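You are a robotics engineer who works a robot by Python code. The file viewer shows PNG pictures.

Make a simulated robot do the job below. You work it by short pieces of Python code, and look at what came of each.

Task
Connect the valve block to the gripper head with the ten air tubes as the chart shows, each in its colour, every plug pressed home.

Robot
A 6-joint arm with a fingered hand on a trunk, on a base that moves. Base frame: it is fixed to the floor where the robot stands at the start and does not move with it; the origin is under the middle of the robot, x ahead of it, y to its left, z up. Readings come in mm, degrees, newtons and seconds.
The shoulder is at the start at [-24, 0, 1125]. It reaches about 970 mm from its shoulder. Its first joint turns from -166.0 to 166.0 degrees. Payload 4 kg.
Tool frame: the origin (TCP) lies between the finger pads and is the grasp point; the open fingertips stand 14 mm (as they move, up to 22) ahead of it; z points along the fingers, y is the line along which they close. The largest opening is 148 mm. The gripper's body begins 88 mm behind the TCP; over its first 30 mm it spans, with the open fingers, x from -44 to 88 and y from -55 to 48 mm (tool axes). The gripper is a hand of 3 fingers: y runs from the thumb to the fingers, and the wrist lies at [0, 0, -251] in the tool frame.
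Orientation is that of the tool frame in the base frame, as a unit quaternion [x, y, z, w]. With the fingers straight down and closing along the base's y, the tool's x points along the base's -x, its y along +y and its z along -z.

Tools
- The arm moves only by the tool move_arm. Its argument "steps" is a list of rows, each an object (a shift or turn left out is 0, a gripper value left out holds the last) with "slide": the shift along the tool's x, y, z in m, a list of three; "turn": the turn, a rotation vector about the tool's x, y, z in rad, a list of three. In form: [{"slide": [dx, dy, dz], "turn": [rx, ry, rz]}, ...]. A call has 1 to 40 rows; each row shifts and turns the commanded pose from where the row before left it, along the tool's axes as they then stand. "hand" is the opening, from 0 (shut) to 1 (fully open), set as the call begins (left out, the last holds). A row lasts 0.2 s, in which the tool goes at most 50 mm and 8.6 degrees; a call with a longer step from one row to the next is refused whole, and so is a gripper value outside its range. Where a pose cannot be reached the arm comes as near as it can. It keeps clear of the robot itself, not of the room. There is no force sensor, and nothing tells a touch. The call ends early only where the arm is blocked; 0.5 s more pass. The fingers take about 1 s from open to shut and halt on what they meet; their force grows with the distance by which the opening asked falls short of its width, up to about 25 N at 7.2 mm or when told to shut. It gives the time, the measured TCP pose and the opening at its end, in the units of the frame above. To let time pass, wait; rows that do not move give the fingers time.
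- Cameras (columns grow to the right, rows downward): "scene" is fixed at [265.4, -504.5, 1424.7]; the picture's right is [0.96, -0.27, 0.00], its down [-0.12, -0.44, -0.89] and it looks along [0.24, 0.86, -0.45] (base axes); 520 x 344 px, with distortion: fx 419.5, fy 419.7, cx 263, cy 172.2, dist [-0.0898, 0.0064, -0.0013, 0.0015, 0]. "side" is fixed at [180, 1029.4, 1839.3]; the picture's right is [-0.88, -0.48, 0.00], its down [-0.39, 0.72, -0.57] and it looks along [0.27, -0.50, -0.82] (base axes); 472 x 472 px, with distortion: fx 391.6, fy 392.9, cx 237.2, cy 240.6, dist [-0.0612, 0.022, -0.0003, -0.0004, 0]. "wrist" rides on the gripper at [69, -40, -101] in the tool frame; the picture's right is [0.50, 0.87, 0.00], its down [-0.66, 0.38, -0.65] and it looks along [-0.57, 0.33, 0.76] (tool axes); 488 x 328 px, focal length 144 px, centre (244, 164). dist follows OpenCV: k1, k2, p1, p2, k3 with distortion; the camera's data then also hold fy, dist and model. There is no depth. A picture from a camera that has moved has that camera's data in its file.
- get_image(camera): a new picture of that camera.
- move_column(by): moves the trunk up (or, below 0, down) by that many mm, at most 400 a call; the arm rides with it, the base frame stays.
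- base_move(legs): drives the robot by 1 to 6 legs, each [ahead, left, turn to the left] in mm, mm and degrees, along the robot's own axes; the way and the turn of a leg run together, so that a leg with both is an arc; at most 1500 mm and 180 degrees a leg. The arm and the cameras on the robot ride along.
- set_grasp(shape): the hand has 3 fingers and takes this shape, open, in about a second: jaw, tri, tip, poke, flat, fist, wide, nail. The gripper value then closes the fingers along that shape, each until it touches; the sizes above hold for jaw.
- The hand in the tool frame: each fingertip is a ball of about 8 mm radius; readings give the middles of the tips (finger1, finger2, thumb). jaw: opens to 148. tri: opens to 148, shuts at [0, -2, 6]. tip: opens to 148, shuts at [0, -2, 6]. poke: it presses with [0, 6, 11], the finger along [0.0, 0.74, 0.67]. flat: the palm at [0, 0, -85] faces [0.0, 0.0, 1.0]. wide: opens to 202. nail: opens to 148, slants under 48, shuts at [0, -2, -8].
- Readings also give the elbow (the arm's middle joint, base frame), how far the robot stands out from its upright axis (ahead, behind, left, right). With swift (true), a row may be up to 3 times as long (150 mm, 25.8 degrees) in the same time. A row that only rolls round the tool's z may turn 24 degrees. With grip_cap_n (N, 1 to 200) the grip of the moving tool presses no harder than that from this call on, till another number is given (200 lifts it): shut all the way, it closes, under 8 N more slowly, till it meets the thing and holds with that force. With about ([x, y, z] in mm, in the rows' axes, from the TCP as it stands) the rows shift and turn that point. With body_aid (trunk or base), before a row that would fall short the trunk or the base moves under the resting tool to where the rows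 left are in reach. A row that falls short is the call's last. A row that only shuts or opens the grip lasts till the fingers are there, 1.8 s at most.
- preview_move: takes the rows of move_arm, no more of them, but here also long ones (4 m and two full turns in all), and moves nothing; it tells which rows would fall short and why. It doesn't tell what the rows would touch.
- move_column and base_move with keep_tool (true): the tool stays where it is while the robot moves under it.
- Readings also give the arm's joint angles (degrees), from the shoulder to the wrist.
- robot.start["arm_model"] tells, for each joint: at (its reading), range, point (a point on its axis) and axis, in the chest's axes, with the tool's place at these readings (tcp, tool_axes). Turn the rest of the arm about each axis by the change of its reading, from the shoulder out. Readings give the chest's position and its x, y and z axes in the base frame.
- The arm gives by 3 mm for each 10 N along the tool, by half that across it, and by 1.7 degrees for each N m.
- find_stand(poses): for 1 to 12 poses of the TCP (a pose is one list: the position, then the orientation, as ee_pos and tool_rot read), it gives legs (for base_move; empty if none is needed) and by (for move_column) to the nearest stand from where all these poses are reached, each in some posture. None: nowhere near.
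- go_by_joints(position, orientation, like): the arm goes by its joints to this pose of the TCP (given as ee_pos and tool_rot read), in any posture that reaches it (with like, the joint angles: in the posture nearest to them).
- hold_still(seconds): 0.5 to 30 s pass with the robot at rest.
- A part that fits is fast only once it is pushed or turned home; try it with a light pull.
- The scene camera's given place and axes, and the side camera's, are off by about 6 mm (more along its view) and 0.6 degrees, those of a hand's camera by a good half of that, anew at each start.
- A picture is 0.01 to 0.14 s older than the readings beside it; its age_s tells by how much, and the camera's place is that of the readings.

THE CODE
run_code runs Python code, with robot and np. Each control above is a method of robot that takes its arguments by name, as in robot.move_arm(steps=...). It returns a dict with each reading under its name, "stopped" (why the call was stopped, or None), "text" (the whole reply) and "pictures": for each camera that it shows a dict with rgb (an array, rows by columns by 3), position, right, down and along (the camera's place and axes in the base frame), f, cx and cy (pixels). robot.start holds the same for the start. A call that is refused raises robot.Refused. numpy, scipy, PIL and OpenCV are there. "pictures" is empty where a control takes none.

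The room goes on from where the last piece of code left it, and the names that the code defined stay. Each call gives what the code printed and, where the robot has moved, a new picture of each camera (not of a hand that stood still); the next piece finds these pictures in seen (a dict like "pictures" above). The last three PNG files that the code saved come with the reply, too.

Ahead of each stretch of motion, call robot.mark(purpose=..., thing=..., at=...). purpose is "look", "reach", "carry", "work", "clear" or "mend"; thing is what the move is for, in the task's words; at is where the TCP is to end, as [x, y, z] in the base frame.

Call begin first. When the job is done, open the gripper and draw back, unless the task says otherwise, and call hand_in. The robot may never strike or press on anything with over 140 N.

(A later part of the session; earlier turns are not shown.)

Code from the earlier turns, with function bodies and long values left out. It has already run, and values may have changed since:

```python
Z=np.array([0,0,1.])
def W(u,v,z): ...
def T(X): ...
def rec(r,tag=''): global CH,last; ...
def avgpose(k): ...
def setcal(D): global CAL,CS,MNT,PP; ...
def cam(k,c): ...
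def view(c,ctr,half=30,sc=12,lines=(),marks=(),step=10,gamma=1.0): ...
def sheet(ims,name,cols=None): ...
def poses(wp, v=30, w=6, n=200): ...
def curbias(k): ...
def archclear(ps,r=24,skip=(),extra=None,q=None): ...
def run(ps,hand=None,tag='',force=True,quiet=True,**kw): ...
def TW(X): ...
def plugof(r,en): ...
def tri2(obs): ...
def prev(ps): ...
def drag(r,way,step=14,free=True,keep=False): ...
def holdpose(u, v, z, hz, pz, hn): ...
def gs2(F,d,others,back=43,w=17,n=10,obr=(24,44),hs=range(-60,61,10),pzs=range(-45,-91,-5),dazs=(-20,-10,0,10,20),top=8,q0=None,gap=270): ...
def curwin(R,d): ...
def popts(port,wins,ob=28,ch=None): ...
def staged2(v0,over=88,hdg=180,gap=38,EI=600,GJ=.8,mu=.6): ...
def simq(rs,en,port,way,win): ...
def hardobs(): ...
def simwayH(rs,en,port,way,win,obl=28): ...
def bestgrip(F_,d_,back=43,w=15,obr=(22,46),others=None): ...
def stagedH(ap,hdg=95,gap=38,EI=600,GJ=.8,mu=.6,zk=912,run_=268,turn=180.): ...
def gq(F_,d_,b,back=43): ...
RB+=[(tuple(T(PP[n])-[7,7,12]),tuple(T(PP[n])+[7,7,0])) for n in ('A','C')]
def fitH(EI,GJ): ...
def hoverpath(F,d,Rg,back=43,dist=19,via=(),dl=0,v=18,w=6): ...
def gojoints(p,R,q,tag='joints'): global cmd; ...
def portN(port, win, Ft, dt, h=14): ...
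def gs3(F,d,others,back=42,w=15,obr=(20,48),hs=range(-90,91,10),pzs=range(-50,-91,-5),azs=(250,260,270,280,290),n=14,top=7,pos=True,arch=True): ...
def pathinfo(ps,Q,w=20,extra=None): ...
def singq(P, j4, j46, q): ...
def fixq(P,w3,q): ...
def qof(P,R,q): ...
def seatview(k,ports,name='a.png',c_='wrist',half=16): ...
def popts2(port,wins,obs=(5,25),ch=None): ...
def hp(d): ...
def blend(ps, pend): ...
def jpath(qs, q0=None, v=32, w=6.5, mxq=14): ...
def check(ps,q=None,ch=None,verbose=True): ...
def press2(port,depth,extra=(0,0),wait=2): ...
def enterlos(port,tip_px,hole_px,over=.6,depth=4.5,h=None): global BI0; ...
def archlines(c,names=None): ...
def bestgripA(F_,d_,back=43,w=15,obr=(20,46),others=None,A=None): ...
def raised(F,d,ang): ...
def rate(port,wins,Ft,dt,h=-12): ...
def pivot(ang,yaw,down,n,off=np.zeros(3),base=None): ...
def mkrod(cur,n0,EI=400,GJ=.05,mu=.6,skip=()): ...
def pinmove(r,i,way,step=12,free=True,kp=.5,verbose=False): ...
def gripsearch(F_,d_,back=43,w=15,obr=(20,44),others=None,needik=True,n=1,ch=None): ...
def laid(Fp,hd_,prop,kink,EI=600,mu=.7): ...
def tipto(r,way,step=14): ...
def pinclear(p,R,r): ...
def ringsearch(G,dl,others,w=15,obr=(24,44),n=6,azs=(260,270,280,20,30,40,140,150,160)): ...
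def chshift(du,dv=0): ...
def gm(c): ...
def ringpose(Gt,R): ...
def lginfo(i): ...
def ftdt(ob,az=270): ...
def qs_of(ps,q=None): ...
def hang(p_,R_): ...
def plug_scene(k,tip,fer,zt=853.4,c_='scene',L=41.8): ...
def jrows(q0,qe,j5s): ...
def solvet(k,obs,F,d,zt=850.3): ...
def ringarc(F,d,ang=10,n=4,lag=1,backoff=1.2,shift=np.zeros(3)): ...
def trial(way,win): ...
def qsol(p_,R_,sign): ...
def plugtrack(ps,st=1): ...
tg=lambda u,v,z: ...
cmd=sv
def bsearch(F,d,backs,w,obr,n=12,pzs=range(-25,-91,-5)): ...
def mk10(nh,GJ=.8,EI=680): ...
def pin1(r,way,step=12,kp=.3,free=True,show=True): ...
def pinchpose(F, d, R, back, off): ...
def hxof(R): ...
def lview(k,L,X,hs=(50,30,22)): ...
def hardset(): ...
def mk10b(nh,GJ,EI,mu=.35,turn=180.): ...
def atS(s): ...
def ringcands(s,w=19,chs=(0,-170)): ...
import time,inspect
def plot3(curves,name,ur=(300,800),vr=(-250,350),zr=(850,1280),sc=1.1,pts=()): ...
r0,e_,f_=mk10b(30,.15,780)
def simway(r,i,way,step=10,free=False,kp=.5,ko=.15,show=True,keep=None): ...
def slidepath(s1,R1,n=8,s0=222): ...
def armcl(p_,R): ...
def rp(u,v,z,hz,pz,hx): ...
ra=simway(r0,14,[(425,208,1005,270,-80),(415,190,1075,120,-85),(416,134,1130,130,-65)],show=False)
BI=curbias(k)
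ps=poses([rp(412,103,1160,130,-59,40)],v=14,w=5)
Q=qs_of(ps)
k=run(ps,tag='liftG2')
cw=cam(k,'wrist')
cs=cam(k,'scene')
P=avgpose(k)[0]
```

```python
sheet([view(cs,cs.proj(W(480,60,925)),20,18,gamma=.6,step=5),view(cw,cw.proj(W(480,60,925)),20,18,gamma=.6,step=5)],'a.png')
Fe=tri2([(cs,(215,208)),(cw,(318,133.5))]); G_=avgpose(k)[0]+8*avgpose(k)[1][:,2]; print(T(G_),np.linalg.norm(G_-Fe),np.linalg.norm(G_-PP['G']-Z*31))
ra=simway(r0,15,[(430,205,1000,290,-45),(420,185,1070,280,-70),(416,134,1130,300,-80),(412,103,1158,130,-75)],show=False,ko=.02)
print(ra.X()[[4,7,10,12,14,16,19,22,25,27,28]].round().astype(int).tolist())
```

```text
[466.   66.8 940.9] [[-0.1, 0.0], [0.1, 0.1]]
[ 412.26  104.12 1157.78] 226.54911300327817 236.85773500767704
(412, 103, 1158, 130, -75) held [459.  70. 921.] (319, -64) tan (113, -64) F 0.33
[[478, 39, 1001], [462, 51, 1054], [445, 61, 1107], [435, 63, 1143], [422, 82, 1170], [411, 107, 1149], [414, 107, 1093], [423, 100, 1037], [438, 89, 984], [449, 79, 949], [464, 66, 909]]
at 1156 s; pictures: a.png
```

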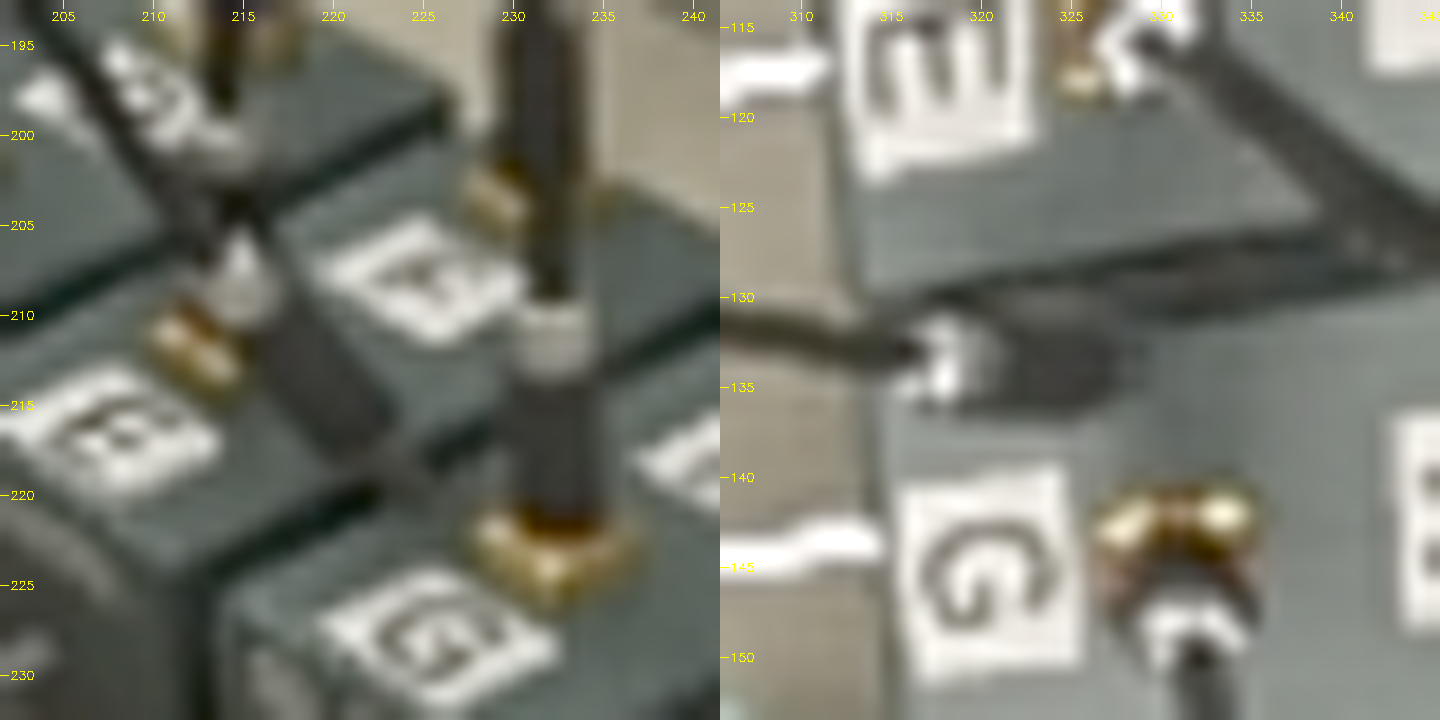

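```python
print([(np.round(a).tolist(),np.round(b).tolist()) for a,b in RB])
rs=ra.copy(); rs.L=rs.L.copy(); rs.L[1:15]*=1.0; rs.L[16:-1]*=1.06
rs=simway(rs,15,[(412,104,1158,130,-75)],show=False,ko=.02); print(rs.X()[[27,28]].round())
kp_=[]
rb=simway(rs,15,[(380,60,1166,165,-65),(380,-30,1158,200,-65),(415,-125,1122,235,-60),(440,-160,1092,250,-55)],ko=.02,keep=kp_)
plot3({**{'_%d'%j:c for j,c in enumerate(kp_[::4])},'e':kp_[-1]},'a.png')
```

```text
[([448, -60, 800], [551, 256, 906]), ([458, -70, 800], [573, 258, 862]), ([650, -43, 800], [773, 237, 941]), ([406, 205, 872], [450, 243, 886]), ([335, -500, 500], [1040.0, 690.0, 850.0]), ([406, -52, 872], [450, -12, 886]), ([419, 88, 871], [450, 104, 887]), ([419, 152, 871], [450, 168, 887]), ([479.0, 217.0, 902.0], [493.0, 231.0, 914.0]), ([479.0, 153.0, 902.0], [493.0, 167.0, 914.0])]
(412, 104, 1158, 130, -75) held [460.  69. 918.] (319, -51) tan (118, -60) F 0.16
[[445.  82. 942.]
 [467.  63. 907.]]
    ([412, 104, 1158], [467, 63, 907], 0.13)
    ([390, 82, 1164], [460, 68, 909], 0.49)
    ([380, 58, 1166], [347, 77, 896], 0.55)
    ([380, 29, 1165], [345, 37, 894], 0.48)
    ([380, -2, 1162], [345, -2, 891], 0.47)
    ([380, -31, 1158], [343, -39, 887], 0.52)
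    ([385, -59, 1151], [350, -75, 881], 0.54)
    ([395, -87, 1141], [367, -106, 870], 0.51)
    ([408, -112, 1129], [386, -134, 858], 0.49)
    ([420, -134, 1116], [385, -134, 851], 0.34)
    ([435, -154, 1098], [385, -134, 850], 0.29)
    ([440, -160, 1092], [385, -134, 850], 0.29)
(440, -160, 1092, 250, -55) held [ 390. -142.  860.] (125, -45) tan (243, -51) F 0.29
at 1156 s; pictures: a.png
```

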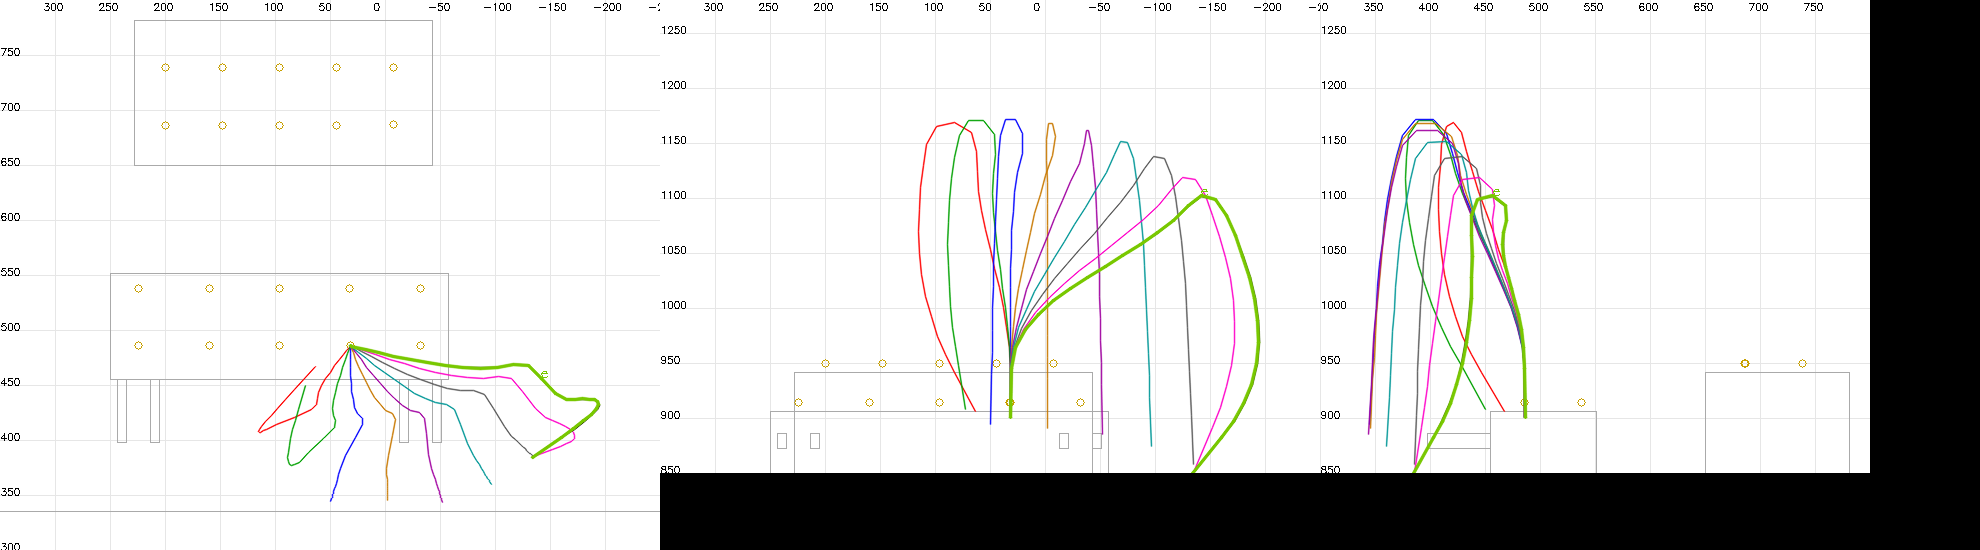

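```python
rb=simway(rs,15,[(385,60,1166,165,-70),(385,-30,1158,190,-70),(430,-100,1138,205,-70)],ko=.02,show=False)
outs={}
for nm,way in {'a':[(495,-125,1118,210,-70),(470,-110,1100,210,-70),(410,-50,1085,230,-70),(360,35,1020,275,-55),(345,100,955,295,-30)],
 'b':[(495,-125,1118,210,-70),(470,-110,1100,210,-70),(410,-60,1085,230,-70),(345,10,1020,285,-55),(325,60,955,305,-30)],
 'c':[(520,-115,1118,240,-70),(510,-100,1112,250,-70)],
 'd':[(500,-150,1100,230,-70),(470,-140,1095,210,-70),(400,-100,1080,230,-70),(330,-50,1020,330,-55),(315,-30,955,340,-30)]}.items():
    print(nm); r_=simway(rb,15,way,ko=.02,show=False,free=True); outs[nm]=r_
plot3({n:TW(r_.X()) for n,r_ in outs.items()},'a.png',ur=(250,700),vr=(-300,280),zr=(850,1200))
```

```text
(430, -100, 1138, 205, -70) held [ 410. -111.  879.] (209, -88) tan (207, -57) F 0.39
a
(345, 100, 955, 295, -30) held [ 449. -117.  857.] (296, -19) tan (309, -27) F 0.07
      -> [ 447. -115.  856.] (301, -12) kink [300.  85. 975.] step 0.00
b
(325, 60, 955, 305, -30) held [ 462. -137.  856.] (304, -15) tan (320, -32) F 0.05
      -> [ 460. -132.  855.] (304, -10) kink [295.  55. 968.] step 0.01
c
(510, -100, 1112, 250, -70) held [ 494. -122.  862.] (225, -61) tan (204, -80) F 0.11
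      -> [ 479. -116.  856.] (316, -14) kink [292.  41. 982.] step 0.02
d
(315, -30, 955, 340, -30) held [ 499. -178.  855.] (314, -11) tan (346, -39) F 0.04
      -> [ 497. -173.  855.] (314, -10) kink [301. -22. 969.] step 0.01
at 1156 s; pictures: a.png
```

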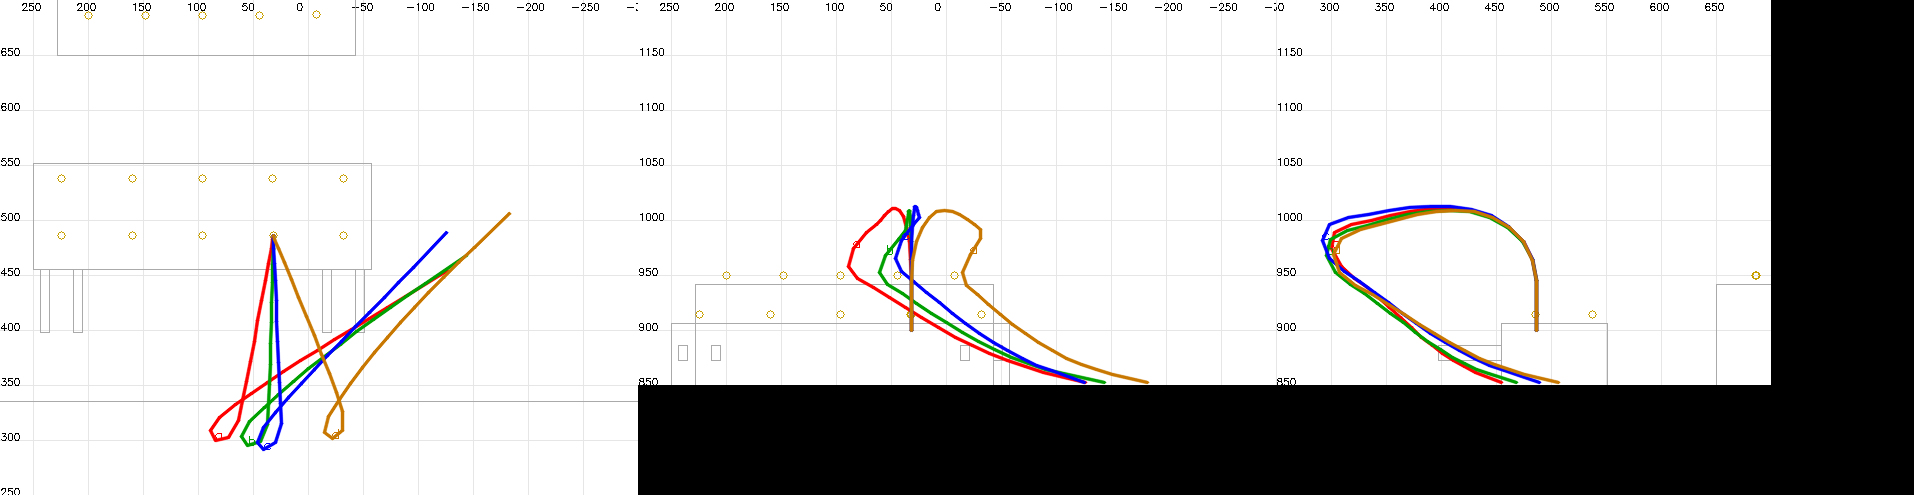

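```python
outs={}
for nm,way in {'e':[(420,-135,1115,215,-70),(470,-150,1080,215,-60),(500,-150,1000,190,-50),(490,-150,955,175,-30)],
 'f':[(385,-120,1112,200,-70),(420,-150,1060,200,-60),(450,-160,990,170,-50),(450,-160,950,165,-30)],
 'g':[(420,-135,1115,215,-70),(500,-140,1080,215,-60),(540,-135,1000,190,-50),(535,-140,955,180,-30)]}.items():
  for mu in (.25,.5):
    print(nm,mu); r_=rb.copy(); r_.mu=mu; r_=simway(r_,15,way,ko=.02,show=False,free=True); outs[nm+str(mu)]=r_
plot3({n:TW(r_.X()) for n,r_ in outs.items()},'a.png',ur=(200,650),vr=(-300,280),zr=(750,1150))
```

```text
e 0.25
(490, -150, 955, 175, -30) held [298. -87. 798.] (170, -49) tan (159, -18) F 0.14
      -> [329. -22. 615.] (226, -88) kink [312. -38. 892.] step 0.40
e 0.5
(490, -150, 955, 175, -30) held [ 416. -156.  853.] (230, 1) tan (100, -27) F 0.3
      -> [ 416. -162.  859.] (198, -30) kink [ 624. -106. 1036.] step 0.23
f 0.25
(450, -160, 950, 165, -30) held [292. -61. 776.] (153, -58) tan (152, -20) F 0.1
      -> [329. -16. 615.] (238, -87) kink [308. -24. 892.] step 0.34
f 0.5
(450, -160, 950, 165, -30) held [ 334. -199.  854.] (181, 0) tan (64, -60) F 0.42
      -> [ 338. -203.  828.] (214, -56) kink [ 459. -148. 1071.] step 0.13
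g 0.25
(535, -140, 955, 180, -30) held [310. -93. 839.] (177, -27) tan (165, -19) F 0.13
      -> [334. -96. 823.] (221, -76) kink [ 367.  -79. 1098.] step 0.51
g 0.5
(535, -140, 955, 180, -30) held [ 322. -120.  841.] (201, -22) tan (153, -24) F 0.18
      -> [ 337. -108.  825.] (183, -68) kink [ 426. -129. 1087.] step 0.17
at 1156 s; pictures: a.png
```

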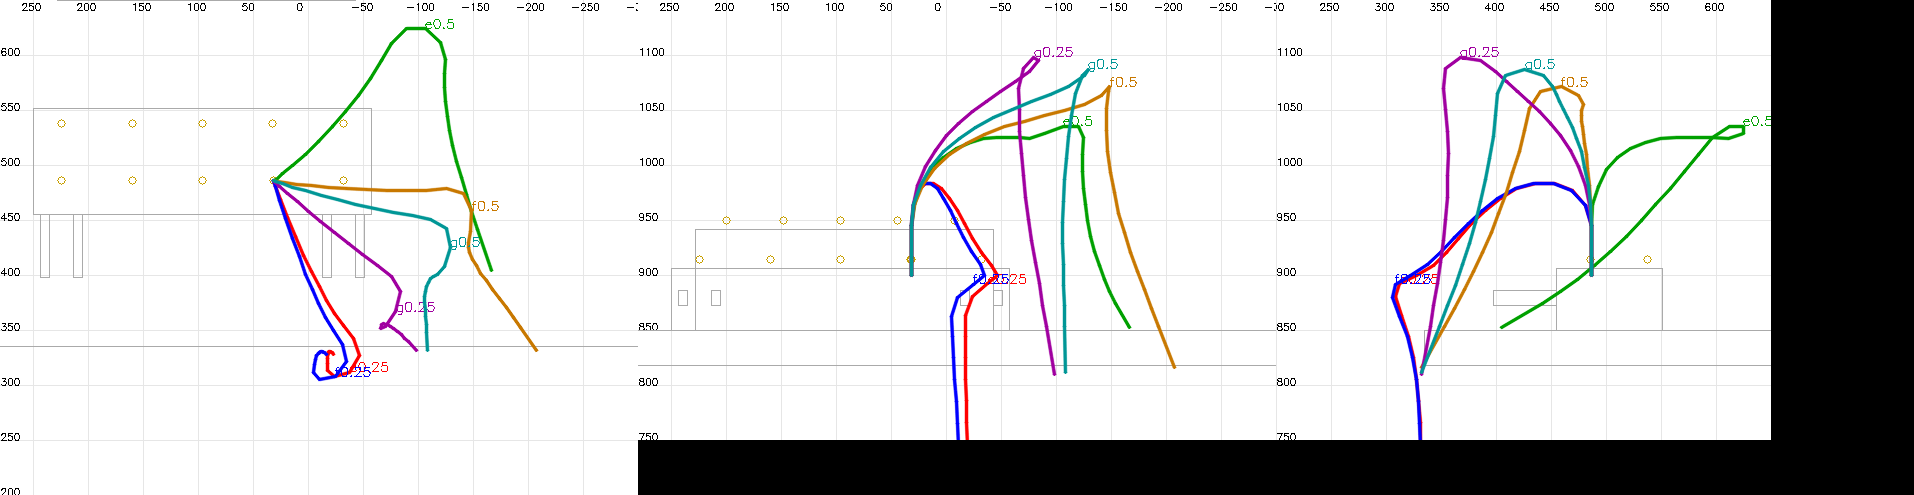

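```python
outs={}; t0=time.time()
for nm,way in {'h':[(460,-135,1112,225,-70),(520,-135,1095,230,-65),(580,-120,1050,220,-50),(595,-115,1025,210,-45)],
 'i':[(490,-135,1112,225,-70),(540,-130,1095,230,-65),(595,-115,1050,220,-50),(615,-105,1025,215,-45)],
 'j':[(470,-165,1095,235,-65),(520,-155,1080,235,-65),(585,-130,1040,225,-50),(600,-120,1020,215,-45)]}.items():
  for mu in (.2,.35,.6):
    print(nm,mu,end=' '); r_=rb.copy(); r_.mu=mu; r_=simway(r_,15,way,ko=.02,show=False,free=True)
    for _ in range(30): r_.relax(8)
    F_,d_=plugof(r_,1); print('      =>',T(F_).round(),hp(d_),'kink',r_.X()[14].round(),'step %.2f'%r_.step); outs[nm+str(mu)]=r_
plot3({n:TW(r_.X()) for n,r_ in outs.items()},'a.png',ur=(250,750),vr=(-300,200),zr=(800,1200)); print(time.time()-t0)
```

```text
h 0.2 (595, -115, 1025, 210, -45) held [ 402. -123.  858.] (189, -25) tan (187, -41) F 0.09
      -> [ 395. -122.  858.] (183, -25) kink [ 621. -114. 1021.] step 0.08
      => [ 389. -120.  858.] (182, -24) kink [ 619. -117. 1016.] step 0.01
h 0.35 (595, -115, 1025, 210, -45) held [ 408. -125.  857.] (192, -22) tan (185, -44) F 0.11
      -> [ 403. -125.  859.] (185, -28) kink [ 621. -110. 1031.] step 0.40
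      => [ 399. -124.  859.] (184, -27) kink [ 620. -112. 1028.] step 0.01
h 0.6 (595, -115, 1025, 210, -45) held [ 425. -122.  855.] (195, -13) tan (181, -52) F 0.13
      -> [ 420. -124.  860.] (187, -34) kink [ 623. -101. 1049.] step 0.27
      => [ 417. -123.  860.] (187, -33) kink [ 623. -102. 1047.] step 0.44
i 0.2 (615, -105, 1025, 215, -45) held [ 422. -131.  858.] (192, -26) tan (196, -40) F 0.07
      -> [ 414. -130.  860.] (189, -32) kink [ 621. -104. 1044.] step 0.00
      => [ 407. -129.  859.] (187, -29) kink [ 622. -108. 1034.] step 0.62
i 0.35 (615, -105, 1025, 215, -45) held [ 426. -131.  857.] (194, -23) tan (195, -43) F 0.09
      -> [ 420. -132.  860.] (190, -33) kink [ 623. -101. 1048.] step 0.39
      => [ 416. -131.  860.] (190, -33) kink [ 622. -103. 1046.] step 0.00
i 0.6 (615, -105, 1025, 215, -45) held [ 441. -129.  855.] (198, -15) tan (193, -50) F 0.11
      -> [ 438. -129.  858.] (196, -21) kink [ 664.  -62. 1005.] step 0.01
      => [ 437. -129.  857.] (196, -21) kink [ 664.  -63. 1003.] step 0.00
j 0.2 (600, -120, 1020, 215, -45) held [ 401. -128.  858.] (187, -25) tan (191, -39) F 0.06
      -> [ 395. -127.  858.] (184, -25) kink [ 622. -114. 1019.] step 0.32
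      => [ 389. -124.  858.] (183, -24) kink [ 619. -117. 1015.] step 0.01
j 0.35 (600, -120, 1020, 215, -45) held [ 407. -132.  857.] (190, -21) tan (191, -43) F 0.08
      -> [ 403. -131.  859.] (187, -28) kink [ 621. -110. 1031.] step 0.01
      => [ 399. -130.  859.] (186, -27) kink [ 620. -113. 1027.] step 0.01
j 0.6 (600, -120, 1020, 215, -45) held [ 417. -127.  855.] (190, -14) tan (189, -49) F 0.11
      -> [ 413. -127.  860.] (188, -32) kink [ 621. -104. 1044.] step 0.00
      => [ 411. -127.  860.] (187, -31) kink [ 621. -106. 1042.] step 0.00
65.18065595626831
at 1156 s; pictures: a.png
```

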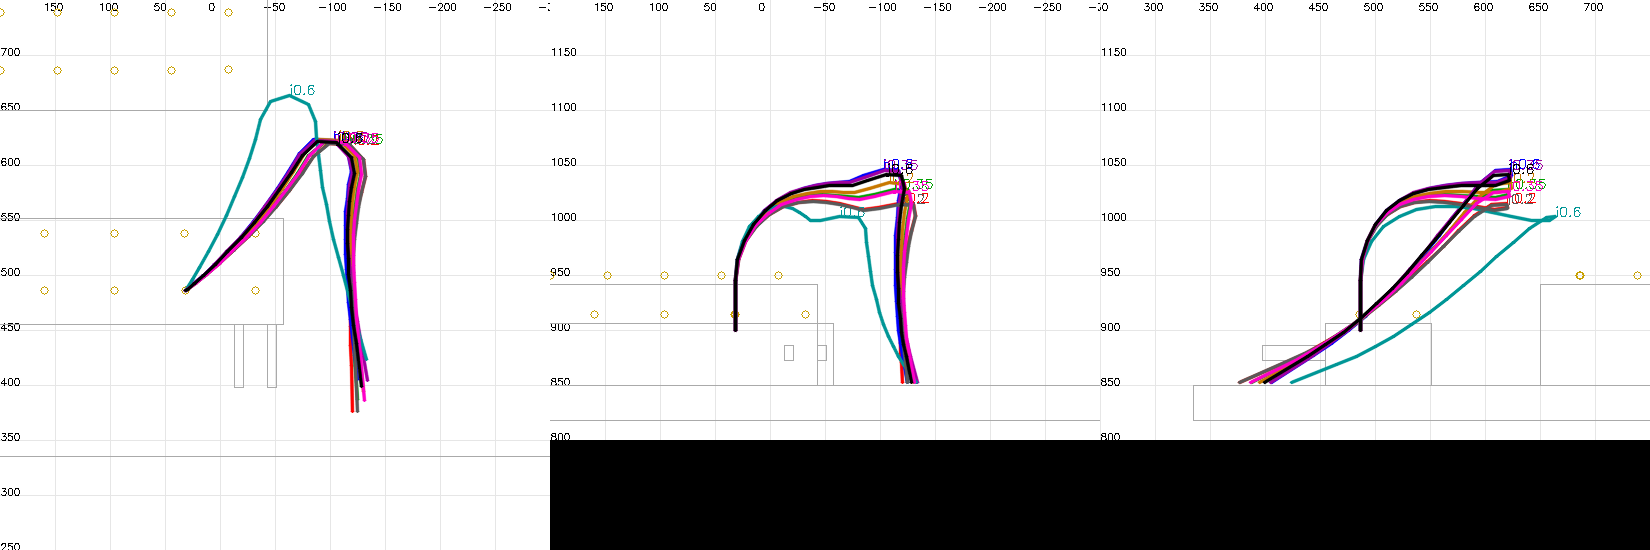

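```python
BI=curbias(k)
ps=poses([rp(386,58,1166,160,-61,72),rp(384,-28,1160,190,-62,110),rp(420,-92,1145,210,-63,140),rp(455,-118,1135,220,-65,155)],v=20,w=6); Q=qs_of(ps); print(np.round(Q[::3]).astype(int).tolist()); pathinfo(ps,Q,6); prev(ps)
print([int(np.linalg.norm(a+BI+8*b[:,2]-PP['G']-Z*31)) for a,b in ps])
```

```text
[[40, 8, 98, 8, 98, 5], [39, 7, 98, 0, 98, -10], [38, 8, 97, -7, 95, -27], [39, 9, 96, -13, 91, -44], [41, 10, 95, -17, 86, -62], [41, 13, 92, -20, 81, -79], [41, 17, 88, -21, 76, -95]]
rows 21 hard [210, 214, 218, 221, 225, 227, 226, 226, 225, 225, 226, 228, 229, 229, 228, 227, 221, 216, 210, 206, 205]
tubes [78, 84, 89, 95, 99, 102, 104, 105, 105, 104, 103, 104, 104, 102, 100, 98, 97, 98, 98, 97, 97]
tcp [[412, 98, 1166], [400, 84, 1169], [390, 66, 1171], [388, 45, 1171], [387, 19, 1170], [387, -9, 1167], [388, -37, 1164], [400, -63, 1158], [419, -87, 1151], [444, -108, 1144], [457, -116, 1140]]
preview: every row is in reach | fingertips at the last pose, as now bent (base frame): [[447.0, 122.0, 1134.0], [459.0, 124.0, 1131.0], [455.0, 110.0, 1138.0]]
[237, 239, 241, 242, 243, 243, 242, 241, 241, 241, 242, 243, 245, 245, 244, 243, 243, 243, 243, 243, 243]
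at 1156 s; pictures: scene, wrist, side
```

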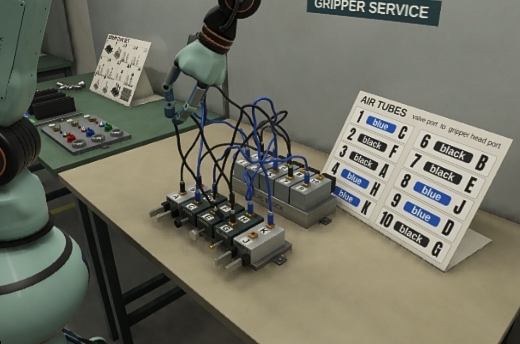

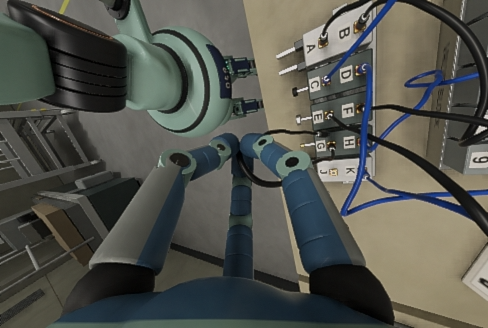

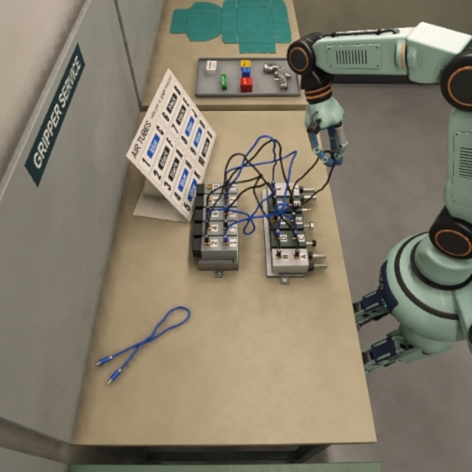

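```python
ps=poses([rp(372,72,1162,158,-60,68),rp(368,25,1163,178,-60,90)],v=16,w=6); Q=qs_of(ps); print(np.round(Q[::2]).astype(int).tolist(),[int(np.linalg.norm(a+BI+8*b[:,2]-PP['G']-Z*31)) for a,b in ps])
robot.mark(purpose='carry',thing='black tube 10-G (free leg round the front of the head)',at=(ps[-1][0]+BI).round().tolist())
k=run(ps,tag='frontG')
cw=cam(k,'wrist'); cs=cam(k,'scene'); cd=cam(k,'side'); P=avgpose(k)[0]
sheet([view(cw,cw.proj(P)+[30,0],80,5,gamma=.7),view(cs,cs.proj(W(420,30,1020)),85,5,gamma=.7)],'a.png')
```

```text
[[40, 8, 99, 8, 98, 5], [39, 6, 101, 2, 97, -6], [38, 5, 102, -3, 96, -16], [38, 6, 101, -9, 94, -26], [38, 6, 100, -12, 92, -35]] [238, 241, 244, 246, 247, 247, 247, 246, 247, 247]
t=1158.7 stop: None TCP(uvz) [ 369.72   24.16 1169.2 ] err(uvz) [ 7.32  0.17 -2.86] rot [-0.06  0.16 -0.11] w 0.0 [[7.8, 5.4, 7.7], [-6.9, 6.3, 8.2], [-0.1, -8.8, 8.3]] q [ 38.   6. 100. -13.  92. -37.]
at 1159 s; pictures: scene, wrist, side, a.png
```

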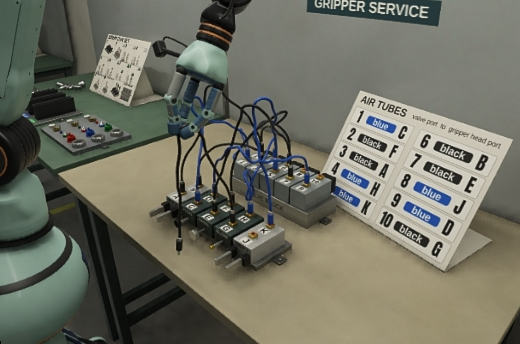

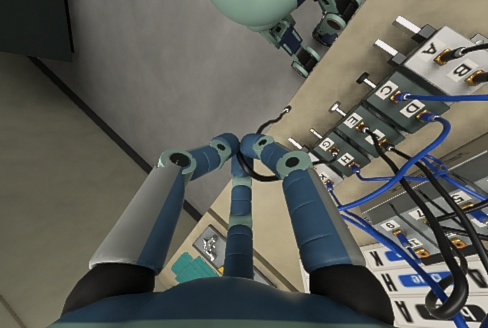

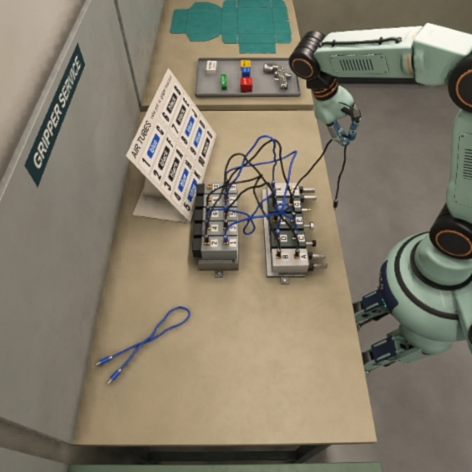

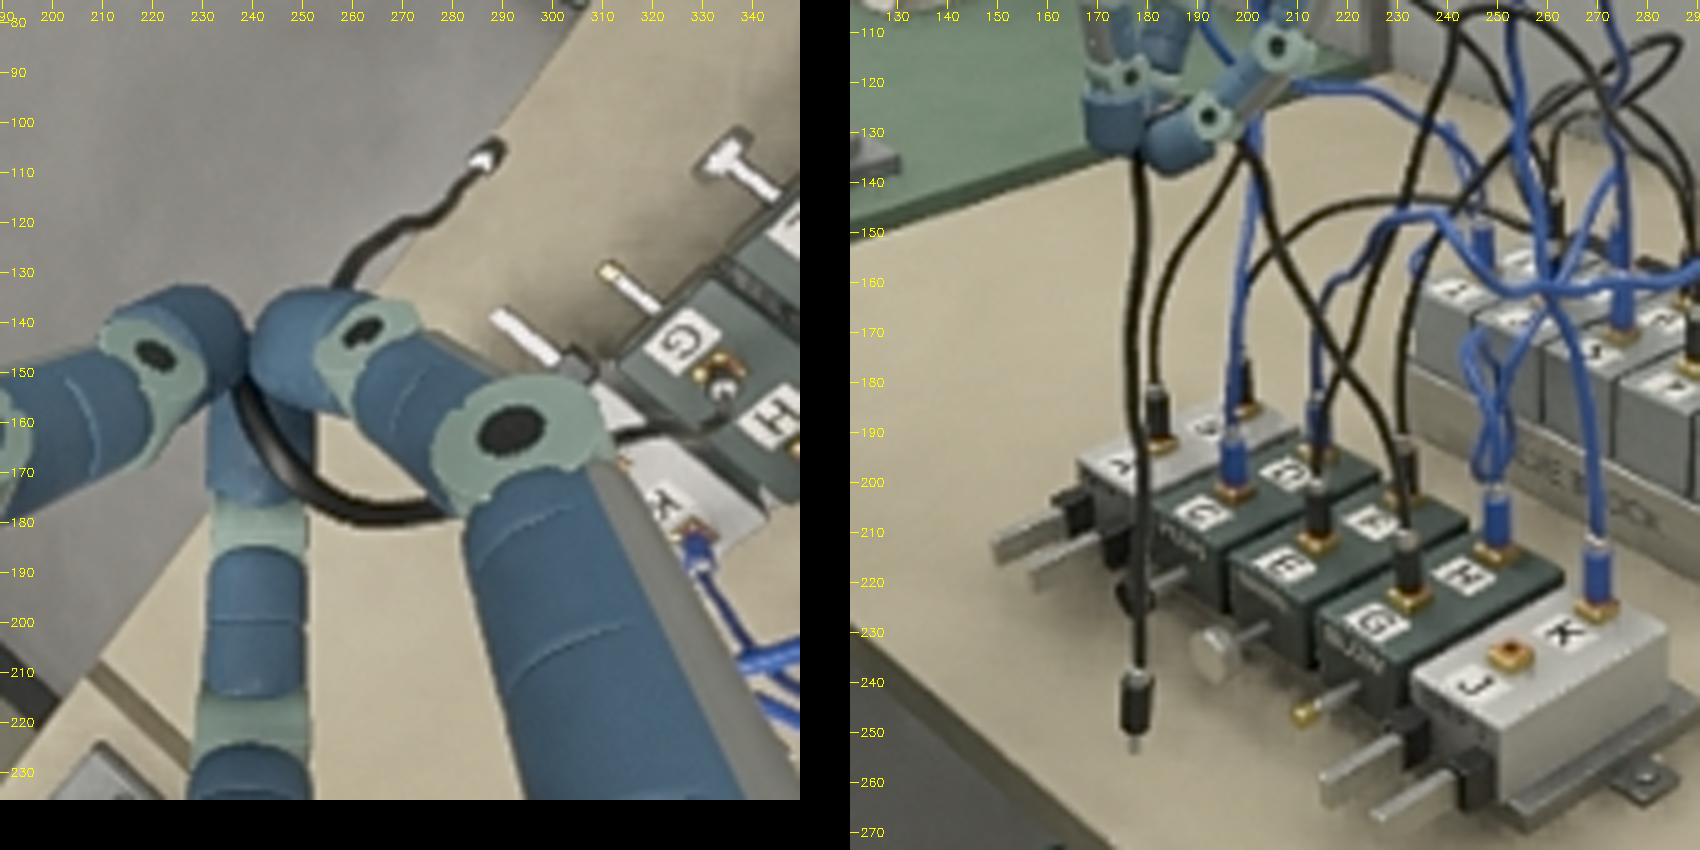

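```python
Fe=tri2([(cs,(177.8,238.5)),(cw,(286.5,107.5))]); G_=avgpose(k)[0]+8*avgpose(k)[1][:,2]; print(T(G_).round(),T(Fe-G_).round())
BI=curbias(k)
ps=poses([rp(385,-45,1157,192,-61,115),rp(425,-98,1145,208,-63,140),rp(462,-122,1133,220,-65,155)],v=20,w=6); Q=qs_of(ps); print(np.round(Q[::3]).astype(int).tolist(),[int(np.linalg.norm(a+BI+8*b[:,2]-PP['G']-Z*31)) for a,b in ps])
robot.mark(purpose='carry',thing='black tube 10-G (free plug to the right of the head)',at=(ps[-1][0]+BI).round().tolist())
k=run(ps,tag='rightG')
cw=cam(k,'wrist'); cs=cam(k,'scene'); cd=cam(k,'side'); P=avgpose(k)[0]
sheet([view(cw,cw.proj(P)+[30,0],80,5,gamma=.7),view(cs,cs.proj(W(460,-90,1000)),90,5,gamma=.7)],'a.png')
```

```text
[349.3  43.5 929.8] [[-0.6, 0.1], [0.2, 0.5]]
[ 366.   24. 1162.] [ -17.   19. -232.]
[[39, 7, 99, -14, 91, -40], [41, 11, 95, -17, 88, -58], [42, 14, 91, -20, 84, -75], [42, 18, 87, -21, 79, -91], [41, 20, 84, -20, 75, -100]] [247, 246, 246, 246, 246, 246, 246, 245, 245, 244, 244, 243, 243]
t=1162.1 stop: None TCP(uvz) [ 465.42 -119.79 1139.9 ] err(uvz) [ 9.21  0.83 -2.13] rot [-0.22 -0.29  0.  ] w 0.0 [[7.8, 5.4, 7.7], [-6.9, 6.3, 8.2], [-0.1, -8.8, 8.3]] q [  41.   20.   84.  -20.   75. -100.]
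at 1162 s; pictures: scene, wrist, side, a.png
```

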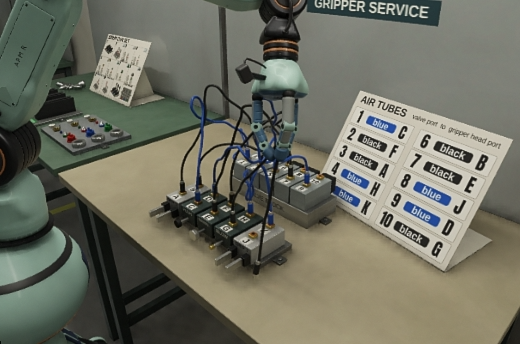

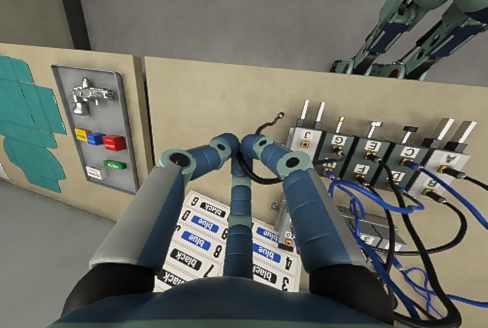

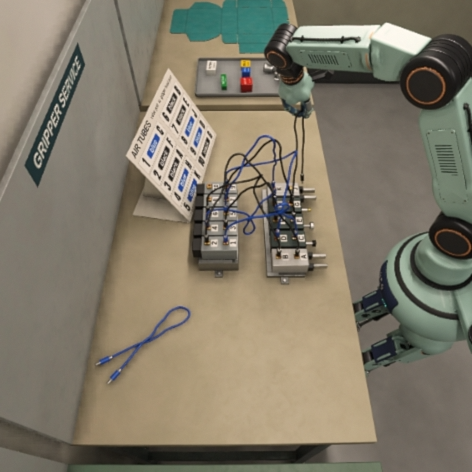

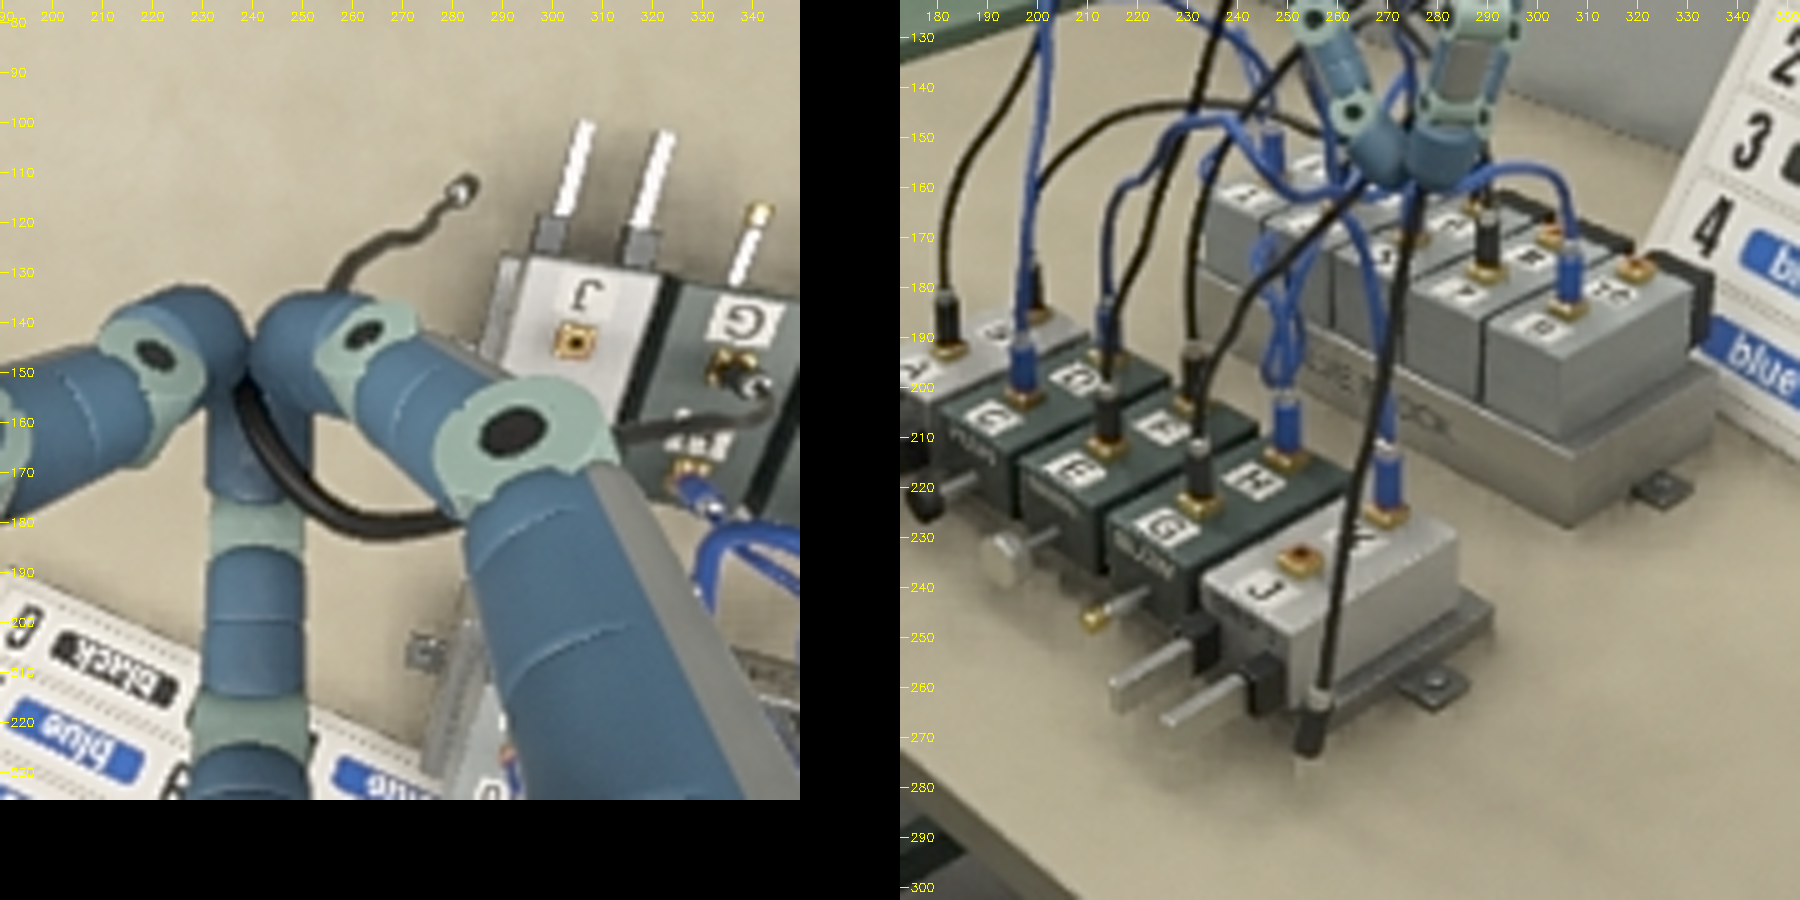

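```python
Fe=tri2([(cs,(256.5,262.5)),(cw,(281.5,114))]); G_=avgpose(k)[0]+8*avgpose(k)[1][:,2]; print(T(G_).round(),T(Fe-G_).round())
BI=curbias(k)
ps=poses([rp(480,-140,1123,240,-66,180),rp(505,-146,1106,240,-66,183),rp(560,-134,1075,228,-66,178),rp(598,-116,1042,215,-68,170)],v=14,w=5); Q=qs_of(ps); print(np.round(Q[::3]).astype(int).tolist(),[int(np.linalg.norm(a+BI+8*b[:,2]-PP['G']-Z*31)) for a,b in ps]); pathinfo(ps,Q,25); prev(ps)
```

```text
[433.8 -95.4 901.1] [[-0.8, 0.0], [-0.6, 0.5]]
[ 463. -122. 1132.] [ -29.   27. -231.]
[[41, 19, 84, -21, 74, -102], [42, 18, 88, -21, 68, -116], [41, 21, 86, -21, 64, -125], [38, 27, 79, -21, 68, -122], [35, 33, 70, -20, 74, -117], [33, 40, 61, -18, 80, -112]] [244, 245, 246, 247, 247, 246, 243, 240, 236, 232, 228, 225, 222, 218, 215, 211, 209, 208]
rows 18 hard [197, 197, 196, 195, 192, 187, 180, 174, 167, 161, 155, 150, 145, 137, 126, 116, 110, 107]
tubes [94, 97, 100, 101, 101, 100, 96, 91, 85, 80, 76, 74, 73, 74, 75, 70, 66, 64]
tcp [[465, -121, 1139], [468, -127, 1137], [475, -134, 1132], [495, -143, 1119], [518, -143, 1105], [541, -138, 1093], [563, -132, 1079], [583, -124, 1064], [598, -116, 1050]]
preview: every row is in reach | fingertips at the last pose, as now bent (base frame): [[569.0, 193.0, 1041.0], [580.0, 197.0, 1037.0], [580.0, 182.0, 1043.0]]
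at 1164 s; pictures: scene, wrist, side
```

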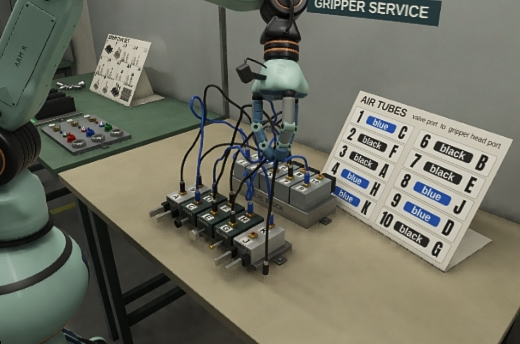

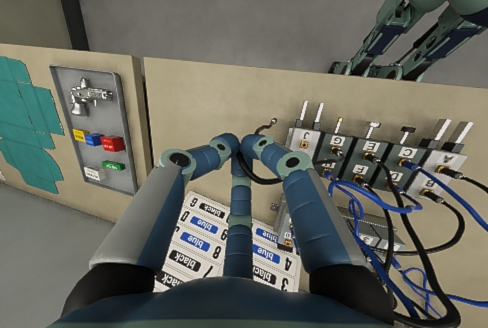

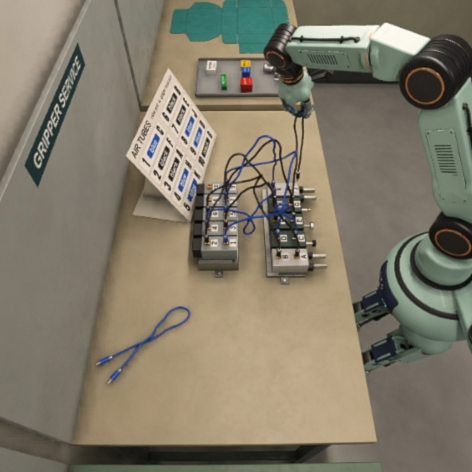

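```python
robot.mark(purpose='carry',thing='black tube 10-G (stand the free plug on the table)',at=(ps[-1][0]+BI).round().tolist())
k=run(ps,tag='layG')
cw=cam(k,'wrist'); cs=cam(k,'scene'); cd=cam(k,'side'); P=avgpose(k)[0]
sheet([view(cw,cw.proj(P)+[30,-10],90,5,gamma=.7),view(cs,cs.proj(W(520,-90,950)),90,5,gamma=.7)],'a.png')
```

```text
t=1167.4 stop: None TCP(uvz) [ 600.79 -114.57 1047.1 ] err(uvz) [10.07  0.87 -3.39] rot [-0.37  0.1   0.11] w 0.0 [[7.8, 5.4, 7.7], [-5.7, 4.4, 7.5], [-0.1, -8.8, 8.3]] q [  33.   42.   59.  -17.   81. -109.]
at 1167 s; pictures: scene, wrist, side, a.png
```

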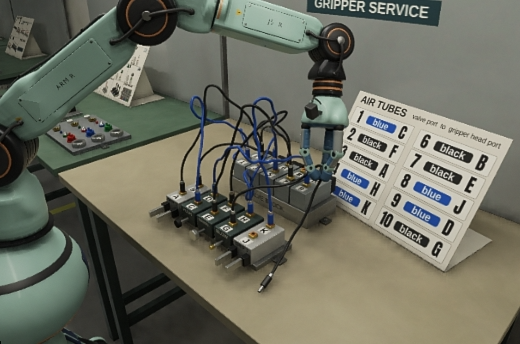

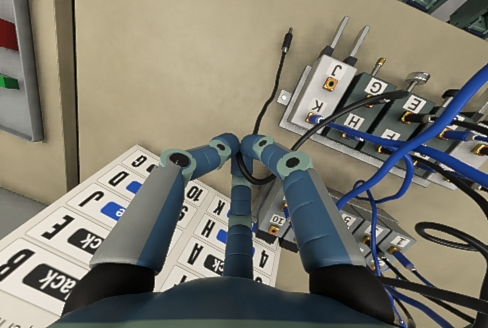

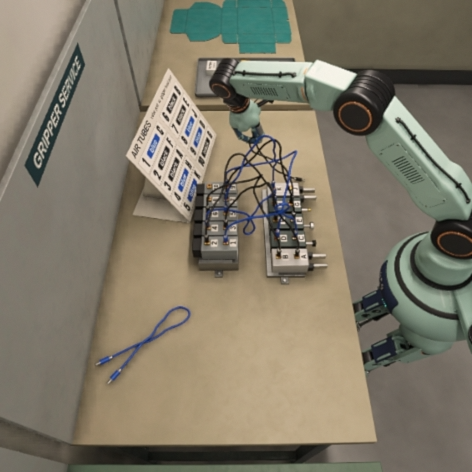

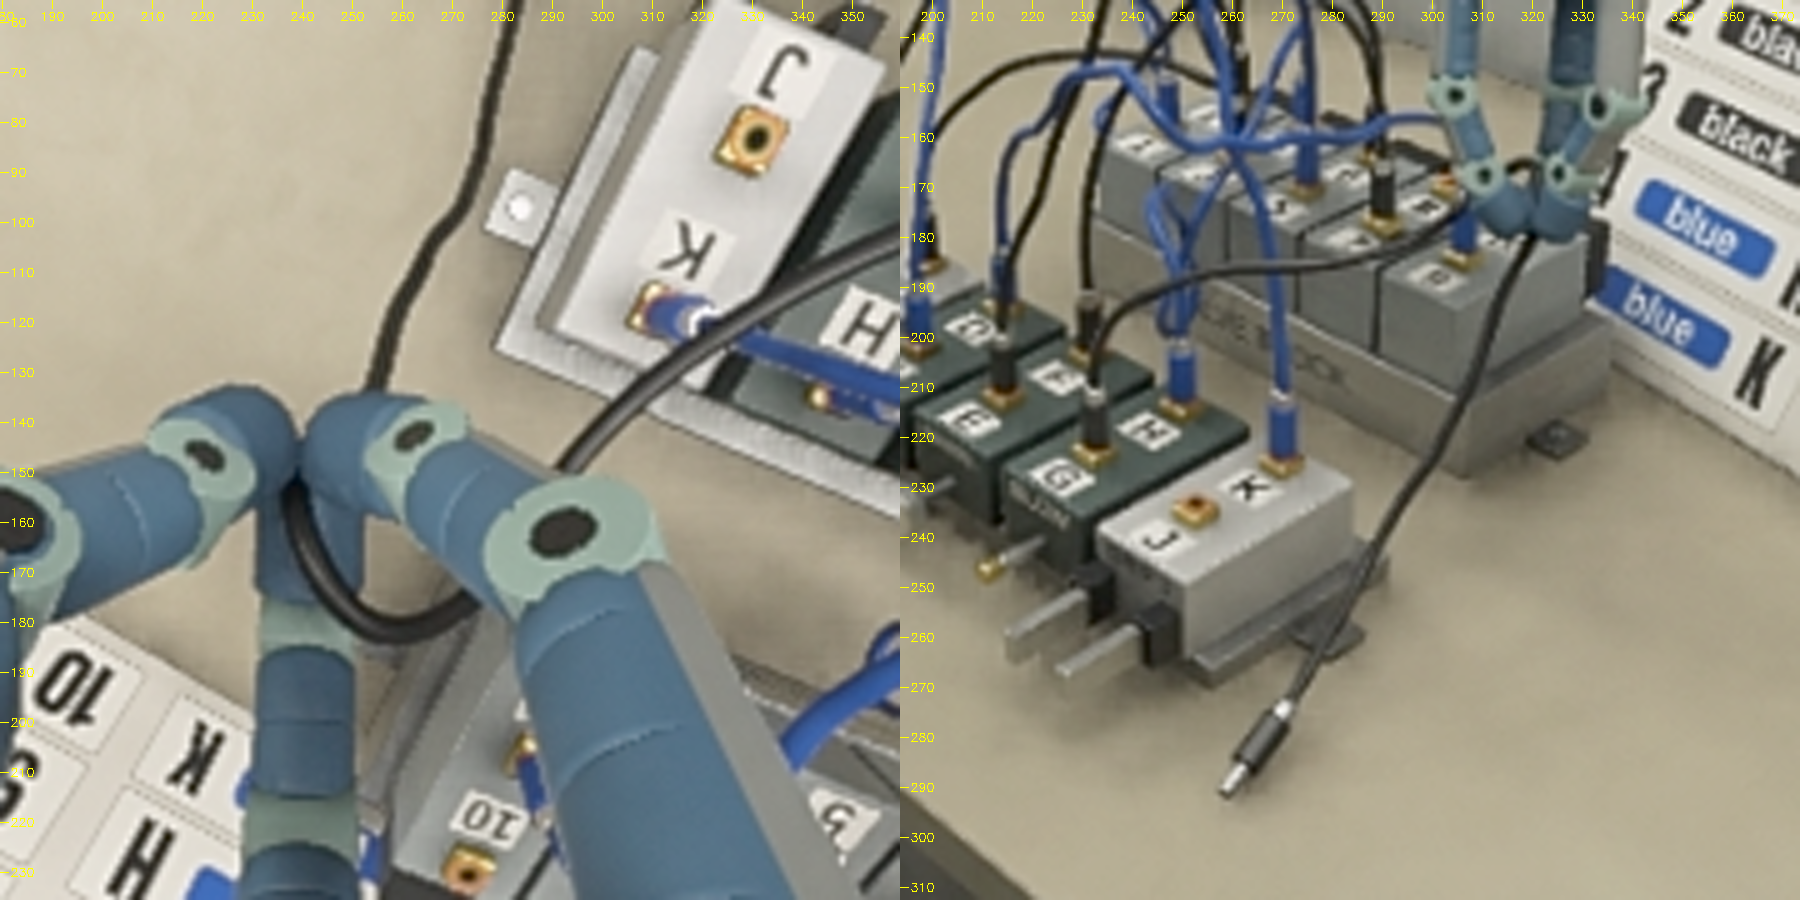

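```python
print(T(cs.onz(np.array([259,291.5]),852)).round())
BI=curbias(k); p_,R_=cmd
robot.mark(purpose='clear',thing='black tube 10-G',at=(p_+BI-R_[:,2]*6).round().tolist())
k=run([cmd,cmd,(p_-R_[:,2]*3,R_),(p_-R_[:,2]*6,R_)],hand=30/148,tag='relG')
k=rec(robot.hold_still(seconds=1.0),'settle') if False else k
cw=cam(k,'wrist'); cs=cam(k,'scene'); cd=cam(k,'side'); P=avgpose(k)[0]
sheet([view(cw,cw.proj(P)+[30,-30],100,4,gamma=.7),view(cs,cs.proj(W(520,-90,950)),90,5,gamma=.7)],'a.png')
```

```text
[ 419. -120.  852.]
t=1169.2 stop: None TCP(uvz) [ 600.44 -113.35 1054.4 ] err(uvz) [ 7.89  0.81 -1.65] rot [-0.41 -0.    0.13] w 31.0 [[20.1, 11.0, 5.8], [-19.4, 11.9, 5.7], [0.1, -23.7, 6.1]] q [  33.   41.   59.  -17.   82. -110.]
at 1169 s; pictures: scene, wrist, side, a.png
```

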